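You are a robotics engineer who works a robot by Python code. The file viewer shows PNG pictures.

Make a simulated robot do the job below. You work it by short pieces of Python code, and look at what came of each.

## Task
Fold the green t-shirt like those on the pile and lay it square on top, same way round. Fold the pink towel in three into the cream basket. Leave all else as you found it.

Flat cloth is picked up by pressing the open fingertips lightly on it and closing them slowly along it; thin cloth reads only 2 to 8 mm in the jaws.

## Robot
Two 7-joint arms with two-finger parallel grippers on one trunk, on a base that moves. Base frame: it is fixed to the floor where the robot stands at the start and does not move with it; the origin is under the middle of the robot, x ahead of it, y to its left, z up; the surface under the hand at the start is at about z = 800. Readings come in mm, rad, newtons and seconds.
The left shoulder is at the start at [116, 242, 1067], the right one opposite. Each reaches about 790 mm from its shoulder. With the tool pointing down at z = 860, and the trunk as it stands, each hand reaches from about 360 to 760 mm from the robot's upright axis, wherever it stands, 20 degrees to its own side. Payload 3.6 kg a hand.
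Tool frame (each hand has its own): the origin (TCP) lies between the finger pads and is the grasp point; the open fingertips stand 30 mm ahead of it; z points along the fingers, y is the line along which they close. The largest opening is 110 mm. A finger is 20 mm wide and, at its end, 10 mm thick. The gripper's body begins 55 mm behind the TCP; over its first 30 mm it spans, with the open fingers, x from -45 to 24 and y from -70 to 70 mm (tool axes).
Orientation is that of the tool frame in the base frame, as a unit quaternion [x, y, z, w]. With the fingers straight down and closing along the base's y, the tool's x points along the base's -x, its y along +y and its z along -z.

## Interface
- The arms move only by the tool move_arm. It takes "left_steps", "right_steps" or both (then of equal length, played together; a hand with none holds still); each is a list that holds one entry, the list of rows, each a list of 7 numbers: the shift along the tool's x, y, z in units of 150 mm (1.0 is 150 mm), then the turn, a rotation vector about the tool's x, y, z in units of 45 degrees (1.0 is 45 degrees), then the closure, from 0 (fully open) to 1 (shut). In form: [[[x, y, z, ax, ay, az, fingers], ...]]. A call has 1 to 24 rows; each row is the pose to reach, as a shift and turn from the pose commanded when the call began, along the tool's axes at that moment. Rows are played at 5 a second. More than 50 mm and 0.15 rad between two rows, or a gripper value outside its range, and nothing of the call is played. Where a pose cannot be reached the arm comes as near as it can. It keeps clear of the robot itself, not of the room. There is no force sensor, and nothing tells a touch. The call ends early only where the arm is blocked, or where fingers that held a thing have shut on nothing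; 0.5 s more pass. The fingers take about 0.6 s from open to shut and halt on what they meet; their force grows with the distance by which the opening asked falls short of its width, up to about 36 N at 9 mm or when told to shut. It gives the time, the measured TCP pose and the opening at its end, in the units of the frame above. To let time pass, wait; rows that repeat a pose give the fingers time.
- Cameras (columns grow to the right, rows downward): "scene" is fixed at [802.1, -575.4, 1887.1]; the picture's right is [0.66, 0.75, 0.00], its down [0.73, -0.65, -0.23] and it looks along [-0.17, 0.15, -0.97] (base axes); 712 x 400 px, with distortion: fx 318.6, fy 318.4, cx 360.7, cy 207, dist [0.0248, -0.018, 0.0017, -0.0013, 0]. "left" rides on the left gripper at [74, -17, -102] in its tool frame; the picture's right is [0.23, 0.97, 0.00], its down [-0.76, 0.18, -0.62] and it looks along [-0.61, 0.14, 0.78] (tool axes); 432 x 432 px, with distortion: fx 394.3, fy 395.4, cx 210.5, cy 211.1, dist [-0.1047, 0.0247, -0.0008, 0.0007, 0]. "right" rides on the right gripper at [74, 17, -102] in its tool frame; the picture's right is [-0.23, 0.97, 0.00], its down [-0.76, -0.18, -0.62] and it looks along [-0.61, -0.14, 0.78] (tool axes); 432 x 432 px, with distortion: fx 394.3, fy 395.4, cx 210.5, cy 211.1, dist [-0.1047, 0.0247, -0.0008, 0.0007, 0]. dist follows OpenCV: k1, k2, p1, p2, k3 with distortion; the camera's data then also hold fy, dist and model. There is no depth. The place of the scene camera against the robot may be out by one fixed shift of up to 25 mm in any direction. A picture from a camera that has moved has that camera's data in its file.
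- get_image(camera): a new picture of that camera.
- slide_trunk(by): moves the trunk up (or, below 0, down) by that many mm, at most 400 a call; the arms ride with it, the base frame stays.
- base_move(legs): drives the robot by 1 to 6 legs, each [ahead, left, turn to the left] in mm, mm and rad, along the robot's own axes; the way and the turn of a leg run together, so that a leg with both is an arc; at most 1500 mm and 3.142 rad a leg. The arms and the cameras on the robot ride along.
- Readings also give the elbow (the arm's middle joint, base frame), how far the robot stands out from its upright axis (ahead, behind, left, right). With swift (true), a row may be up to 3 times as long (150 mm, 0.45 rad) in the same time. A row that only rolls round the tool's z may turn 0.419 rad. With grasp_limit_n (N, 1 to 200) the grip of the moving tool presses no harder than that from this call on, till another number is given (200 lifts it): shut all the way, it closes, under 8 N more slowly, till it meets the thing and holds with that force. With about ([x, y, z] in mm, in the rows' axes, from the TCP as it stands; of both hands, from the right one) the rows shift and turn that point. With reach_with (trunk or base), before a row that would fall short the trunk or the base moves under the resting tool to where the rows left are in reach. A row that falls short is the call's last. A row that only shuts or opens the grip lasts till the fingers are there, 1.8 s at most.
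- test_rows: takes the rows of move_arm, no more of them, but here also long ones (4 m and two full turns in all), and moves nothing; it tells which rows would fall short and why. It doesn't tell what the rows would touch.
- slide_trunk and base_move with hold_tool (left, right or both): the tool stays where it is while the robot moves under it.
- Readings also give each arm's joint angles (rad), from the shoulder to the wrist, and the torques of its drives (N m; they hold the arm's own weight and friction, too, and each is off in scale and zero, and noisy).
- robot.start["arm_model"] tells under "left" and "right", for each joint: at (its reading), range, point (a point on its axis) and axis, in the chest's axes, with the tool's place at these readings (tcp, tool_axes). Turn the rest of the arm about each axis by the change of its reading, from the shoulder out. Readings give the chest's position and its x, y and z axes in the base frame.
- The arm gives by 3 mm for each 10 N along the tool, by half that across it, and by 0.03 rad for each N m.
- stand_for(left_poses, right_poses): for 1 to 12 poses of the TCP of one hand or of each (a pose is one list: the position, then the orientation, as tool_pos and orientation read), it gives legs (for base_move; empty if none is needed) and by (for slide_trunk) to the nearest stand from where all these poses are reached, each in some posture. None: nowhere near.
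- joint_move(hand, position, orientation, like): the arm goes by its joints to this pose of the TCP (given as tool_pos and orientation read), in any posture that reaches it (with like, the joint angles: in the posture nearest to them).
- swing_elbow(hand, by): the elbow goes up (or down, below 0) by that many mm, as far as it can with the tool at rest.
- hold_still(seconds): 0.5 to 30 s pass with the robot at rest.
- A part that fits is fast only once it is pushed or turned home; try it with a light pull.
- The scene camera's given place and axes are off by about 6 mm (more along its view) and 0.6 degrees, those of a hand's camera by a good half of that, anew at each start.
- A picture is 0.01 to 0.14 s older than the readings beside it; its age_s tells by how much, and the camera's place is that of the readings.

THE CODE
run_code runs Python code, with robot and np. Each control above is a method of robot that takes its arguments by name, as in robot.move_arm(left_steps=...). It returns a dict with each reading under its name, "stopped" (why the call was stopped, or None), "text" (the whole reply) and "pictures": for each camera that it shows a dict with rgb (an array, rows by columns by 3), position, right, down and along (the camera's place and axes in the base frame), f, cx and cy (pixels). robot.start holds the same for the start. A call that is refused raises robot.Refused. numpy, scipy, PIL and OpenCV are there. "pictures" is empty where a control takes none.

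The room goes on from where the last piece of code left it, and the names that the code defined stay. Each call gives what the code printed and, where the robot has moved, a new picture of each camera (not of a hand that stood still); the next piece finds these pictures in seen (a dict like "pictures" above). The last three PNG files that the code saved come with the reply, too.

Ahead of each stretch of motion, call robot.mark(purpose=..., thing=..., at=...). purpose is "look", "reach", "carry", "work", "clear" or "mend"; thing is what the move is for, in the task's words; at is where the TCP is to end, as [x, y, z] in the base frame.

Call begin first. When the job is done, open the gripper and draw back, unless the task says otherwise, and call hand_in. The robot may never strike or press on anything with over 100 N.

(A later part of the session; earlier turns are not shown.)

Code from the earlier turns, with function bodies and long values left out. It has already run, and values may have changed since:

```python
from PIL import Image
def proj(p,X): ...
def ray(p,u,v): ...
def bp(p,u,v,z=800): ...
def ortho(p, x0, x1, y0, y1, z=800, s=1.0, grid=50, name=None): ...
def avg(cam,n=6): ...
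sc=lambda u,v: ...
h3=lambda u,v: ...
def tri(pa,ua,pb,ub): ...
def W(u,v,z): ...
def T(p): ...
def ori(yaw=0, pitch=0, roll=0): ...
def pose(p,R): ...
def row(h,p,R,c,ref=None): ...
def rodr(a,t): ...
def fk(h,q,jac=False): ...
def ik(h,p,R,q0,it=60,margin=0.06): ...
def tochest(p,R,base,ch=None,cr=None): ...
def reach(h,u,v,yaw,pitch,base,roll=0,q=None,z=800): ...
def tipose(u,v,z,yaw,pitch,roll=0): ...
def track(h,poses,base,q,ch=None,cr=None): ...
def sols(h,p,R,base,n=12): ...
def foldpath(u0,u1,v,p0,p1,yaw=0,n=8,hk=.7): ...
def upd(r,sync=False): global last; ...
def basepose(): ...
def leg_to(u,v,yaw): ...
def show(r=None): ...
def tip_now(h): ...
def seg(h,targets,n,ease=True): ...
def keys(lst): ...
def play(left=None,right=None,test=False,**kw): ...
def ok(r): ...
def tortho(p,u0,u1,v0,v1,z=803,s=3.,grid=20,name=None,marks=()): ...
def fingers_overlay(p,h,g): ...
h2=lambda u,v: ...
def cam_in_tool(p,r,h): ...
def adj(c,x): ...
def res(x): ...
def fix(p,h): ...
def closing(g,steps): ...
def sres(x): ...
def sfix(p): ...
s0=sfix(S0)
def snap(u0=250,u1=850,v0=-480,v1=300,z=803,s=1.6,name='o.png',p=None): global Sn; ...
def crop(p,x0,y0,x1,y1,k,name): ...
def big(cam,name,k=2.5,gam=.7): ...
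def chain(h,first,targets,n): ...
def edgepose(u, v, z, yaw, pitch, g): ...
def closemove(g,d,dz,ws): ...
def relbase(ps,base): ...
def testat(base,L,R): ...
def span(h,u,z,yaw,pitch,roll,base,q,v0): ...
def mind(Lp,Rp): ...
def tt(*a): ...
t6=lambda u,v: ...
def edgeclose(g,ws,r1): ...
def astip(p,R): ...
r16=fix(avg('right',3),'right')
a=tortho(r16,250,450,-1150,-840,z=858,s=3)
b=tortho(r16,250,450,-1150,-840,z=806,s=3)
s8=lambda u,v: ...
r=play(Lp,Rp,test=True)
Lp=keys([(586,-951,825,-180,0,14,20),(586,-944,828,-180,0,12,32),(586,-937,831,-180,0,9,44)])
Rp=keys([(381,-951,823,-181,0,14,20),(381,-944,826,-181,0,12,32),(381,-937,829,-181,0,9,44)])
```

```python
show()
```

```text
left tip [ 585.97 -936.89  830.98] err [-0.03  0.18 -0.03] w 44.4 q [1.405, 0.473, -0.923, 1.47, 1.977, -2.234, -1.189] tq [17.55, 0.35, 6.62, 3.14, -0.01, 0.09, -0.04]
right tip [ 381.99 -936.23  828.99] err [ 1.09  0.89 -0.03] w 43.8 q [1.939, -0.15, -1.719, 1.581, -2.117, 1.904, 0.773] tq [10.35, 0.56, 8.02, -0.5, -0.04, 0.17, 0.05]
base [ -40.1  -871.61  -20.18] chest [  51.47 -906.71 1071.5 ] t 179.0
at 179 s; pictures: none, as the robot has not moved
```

```python
Lp=seg('left',[(586,-937,890,-180,0,9,44),(570,-900,950,-180,0,5,80),(520,-760,990,-180,0,0,110)],12)
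Rp=seg('right',[(381,-937,890,-181,0,9,44),(375,-945,950,-181,0,5,80),(310,-1010,990,-181,0,0,110)],12)
for p in (Lp,Rp):
    print(np.array([np.r_[T(a+R.apply([0,0,30])),g] for a,R,g in p]).round(0))
r=play(Lp,Rp,test=True)
o=snap(150,750,-1250,-650,z=815,s=1.5,name='pre.png')
```

```text
[[ 586. -937.  846.   44.]
 [ 586. -937.  866.   44.]
 [ 586. -937.  888.   44.]
 [ 583. -931.  913.   56.]
 [ 575. -913.  939.   71.]
 [ 567. -893.  955.   82.]
 [ 559. -870.  967.   88.]
 [ 550. -846.  976.   94.]
 [ 541. -821.  983.   99.]
 [ 533. -797.  988.  104.]
 [ 526. -777.  990.  107.]
 [ 520. -760.  990.  110.]]
[[  381.  -937.   840.    44.]
 [  381.  -937.   855.    44.]
 [  381.  -937.   873.    44.]
 [  381.  -937.   894.    46.]
 [  380.  -939.   919.    60.]
 [  377.  -943.   942.    74.]
 [  372.  -949.   957.    84.]
 [  362.  -959.   970.    91.]
 [  349.  -972.   980.    97.]
 [  334.  -986.   986.   102.]
 [  321.  -999.   989.   107.]
 [  310. -1010.   990.   110.]]
TEST every row is in reach
at 179 s; pictures: scene, pre.png
```

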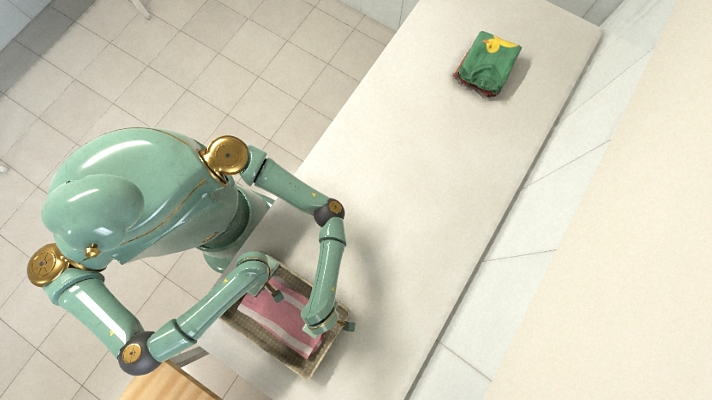

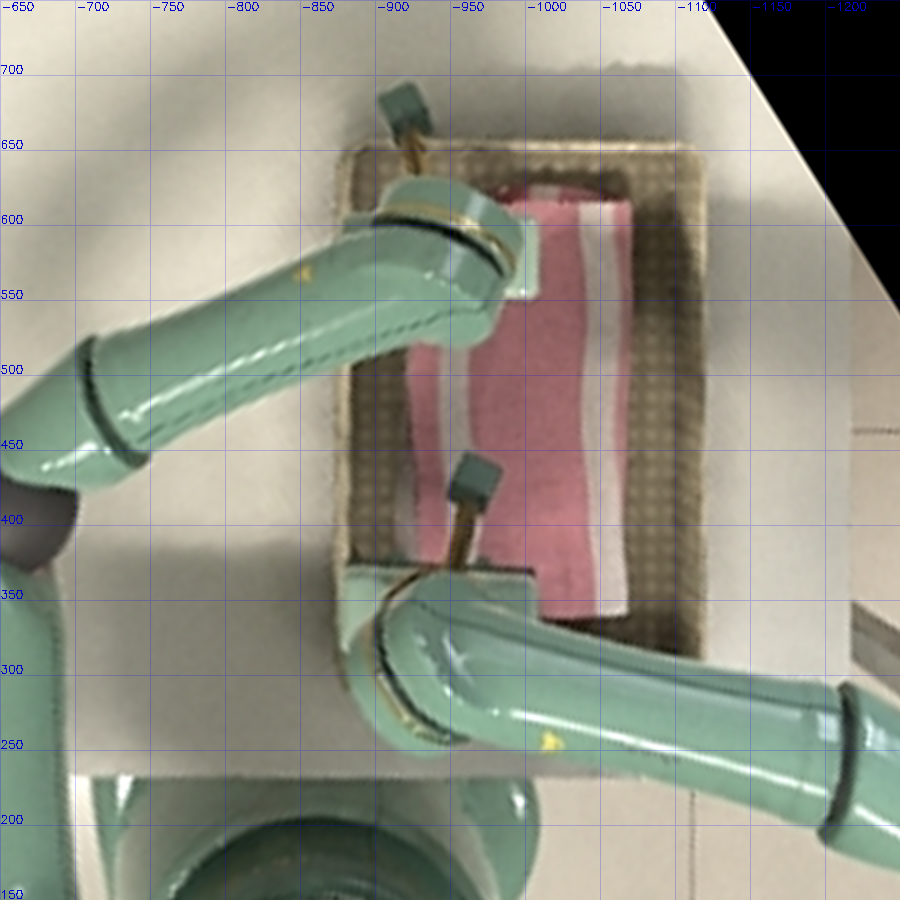

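```python
robot.mark(purpose='clear',thing='pink towel',at=[float(x) for x in W(520,-760,1020)])
r=play(Lp,Rp)
print(r['stopped']); show()
o=snap(250,750,-1200,-700,z=815,s=2,name='fin_towel.png')
o=snap(430,790,-40,340,z=835,s=2.5,name='fin_pile.png')
```

```text
None
left tip [ 519.29 -759.48  990.1 ] err [-0.69  0.64  0.1 ] w 110.1 q [2.105, 1.035, -1.433, 1.883, 2.714, -2.379, -0.997] tq [12.83, -2.16, 7.01, -0.85, -0.01, -0.1, -0.04]
right tip [  310.46 -1009.43   989.9 ] err [ 0.41  0.64 -0.1 ] w 109.8 q [2.143, 0.25, -1.372, 1.983, -1.908, 2.094, 0.742] tq [9.92, 0.37, 7.21, -2.76, 0.05, 0.22, 0.01]
base [ -40.1  -871.61  -20.18] chest [  51.18 -906.63 1072.  ] t 181.9
at 182 s; pictures: scene, right, left, fin_towel.png, fin_pile.png
```

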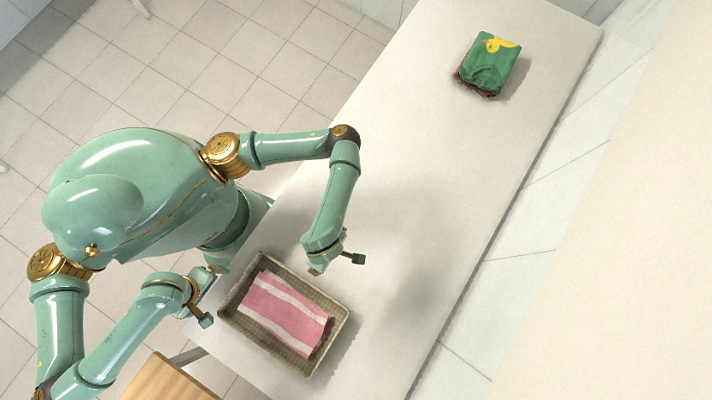

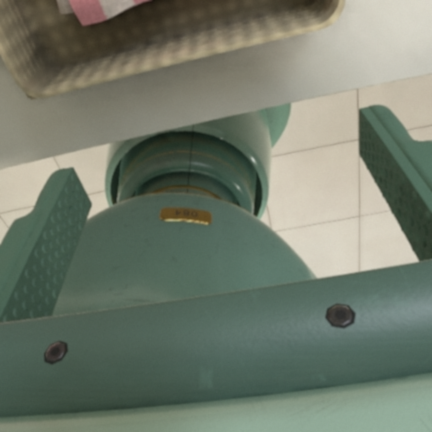

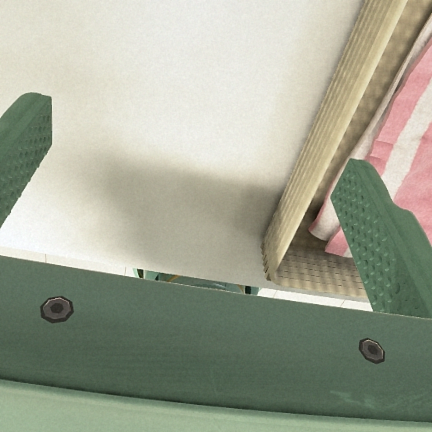

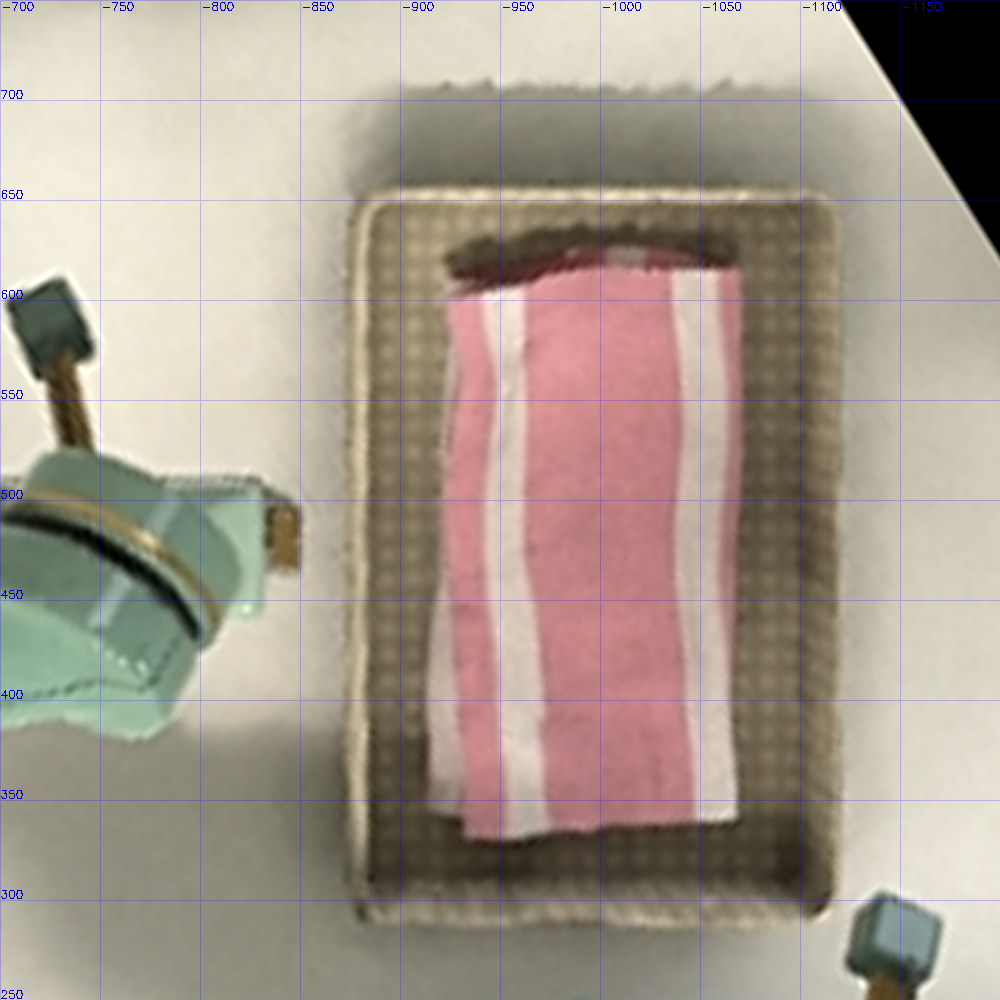

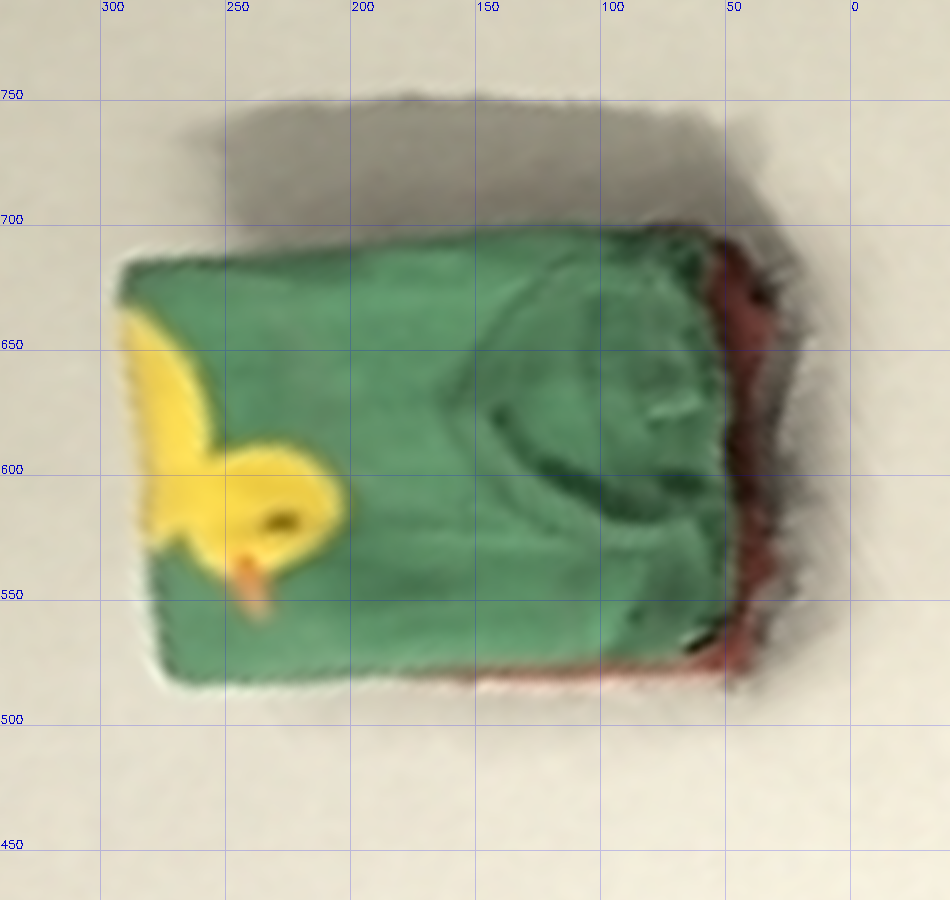

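```python
from PIL import Image
a=robot.start['pictures']['scene']['rgb']; b=robot.get_image(camera='scene')['pictures']['scene']['rgb']
im=np.vstack([a,b]); Image.fromarray(im.astype('uint8')).resize((1068,1200),Image.LANCZOS).save('cmp.png')
c=np.hstack([a[15:115,440:540],b[15:115,440:540]]); Image.fromarray(c.astype('uint8')).resize((1400,700),Image.LANCZOS).save('cmp_pile.png')
c=np.hstack([a[240:390,205:365],b[240:390,205:365]]); Image.fromarray(c.astype('uint8')).resize((1280,600),Image.LANCZOS).save('cmp_bask.png')
```

```text
at 182 s; pictures: cmp.png, cmp_pile.png, cmp_bask.png
```

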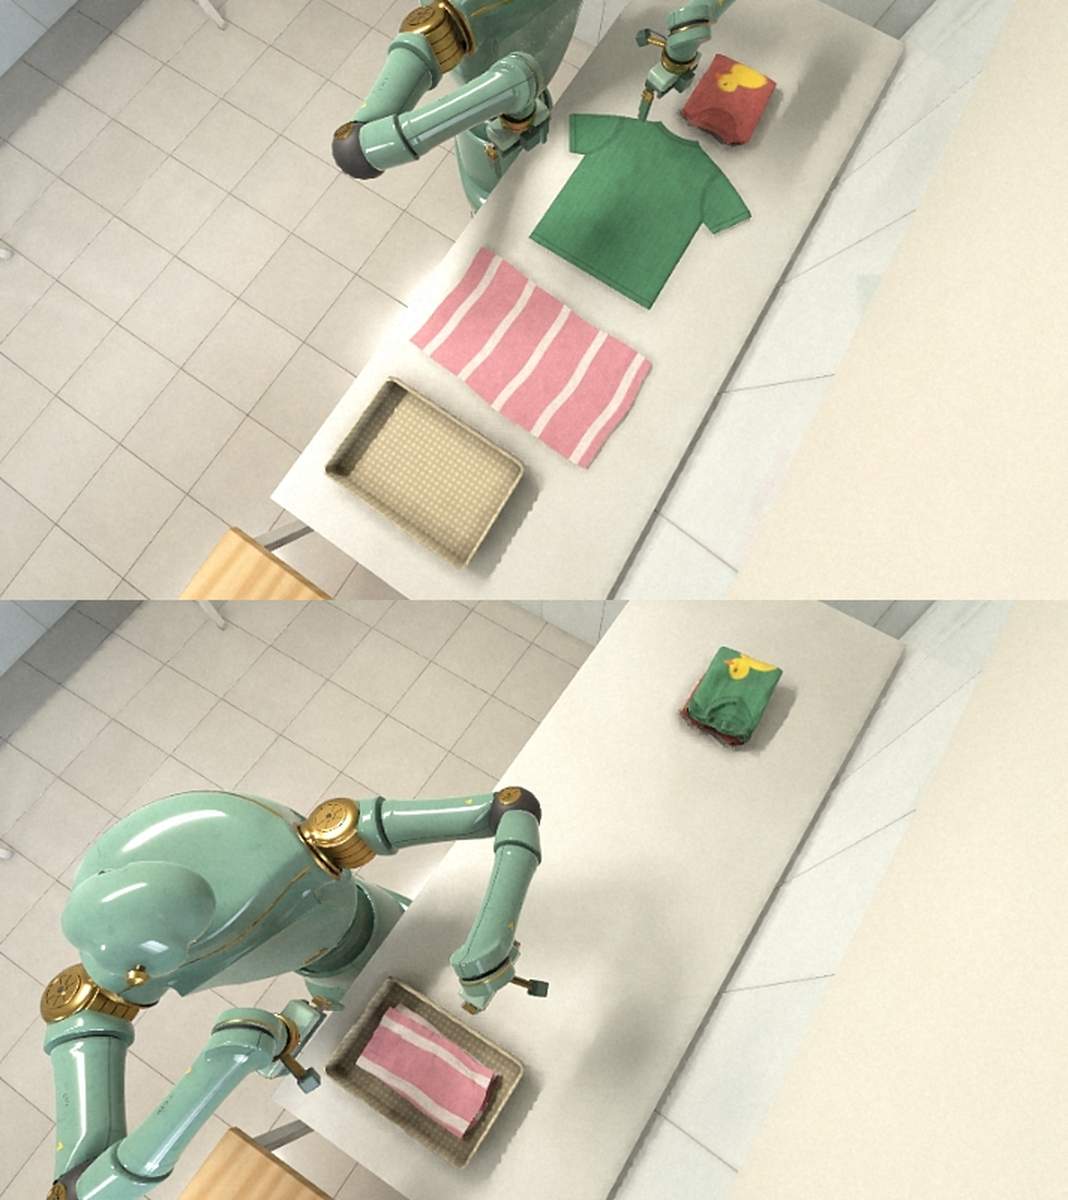

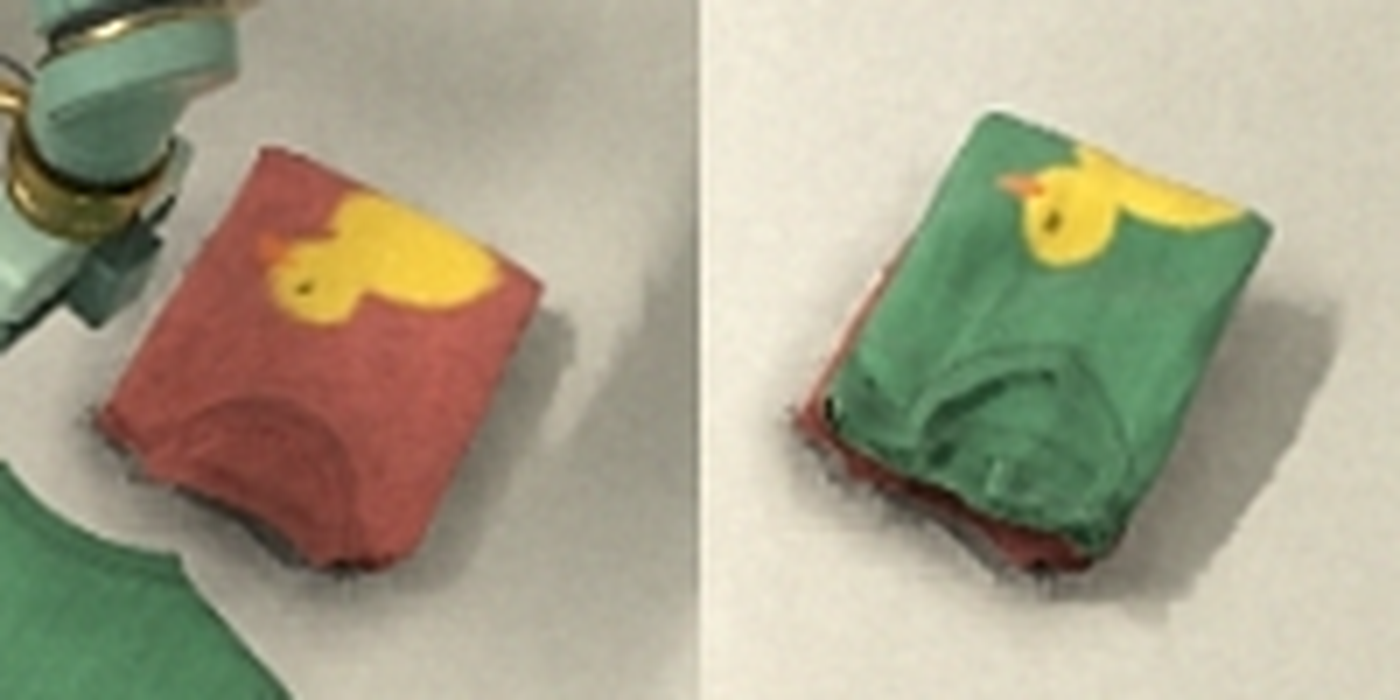

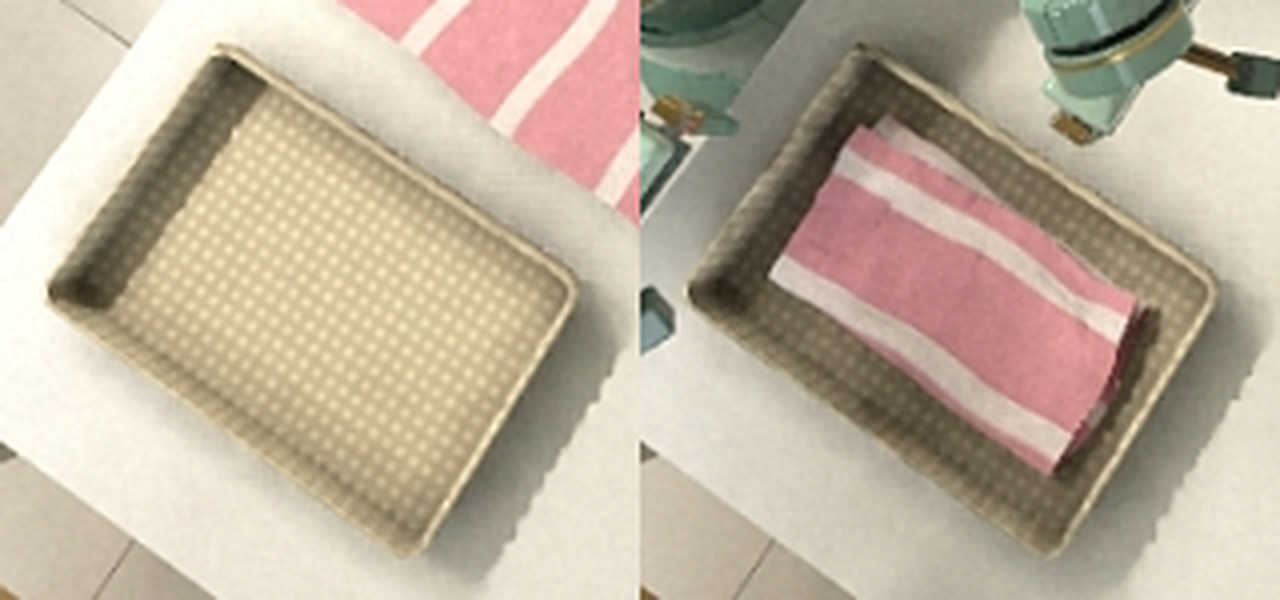

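Request:
hand_in()

```text
Handed in.
```

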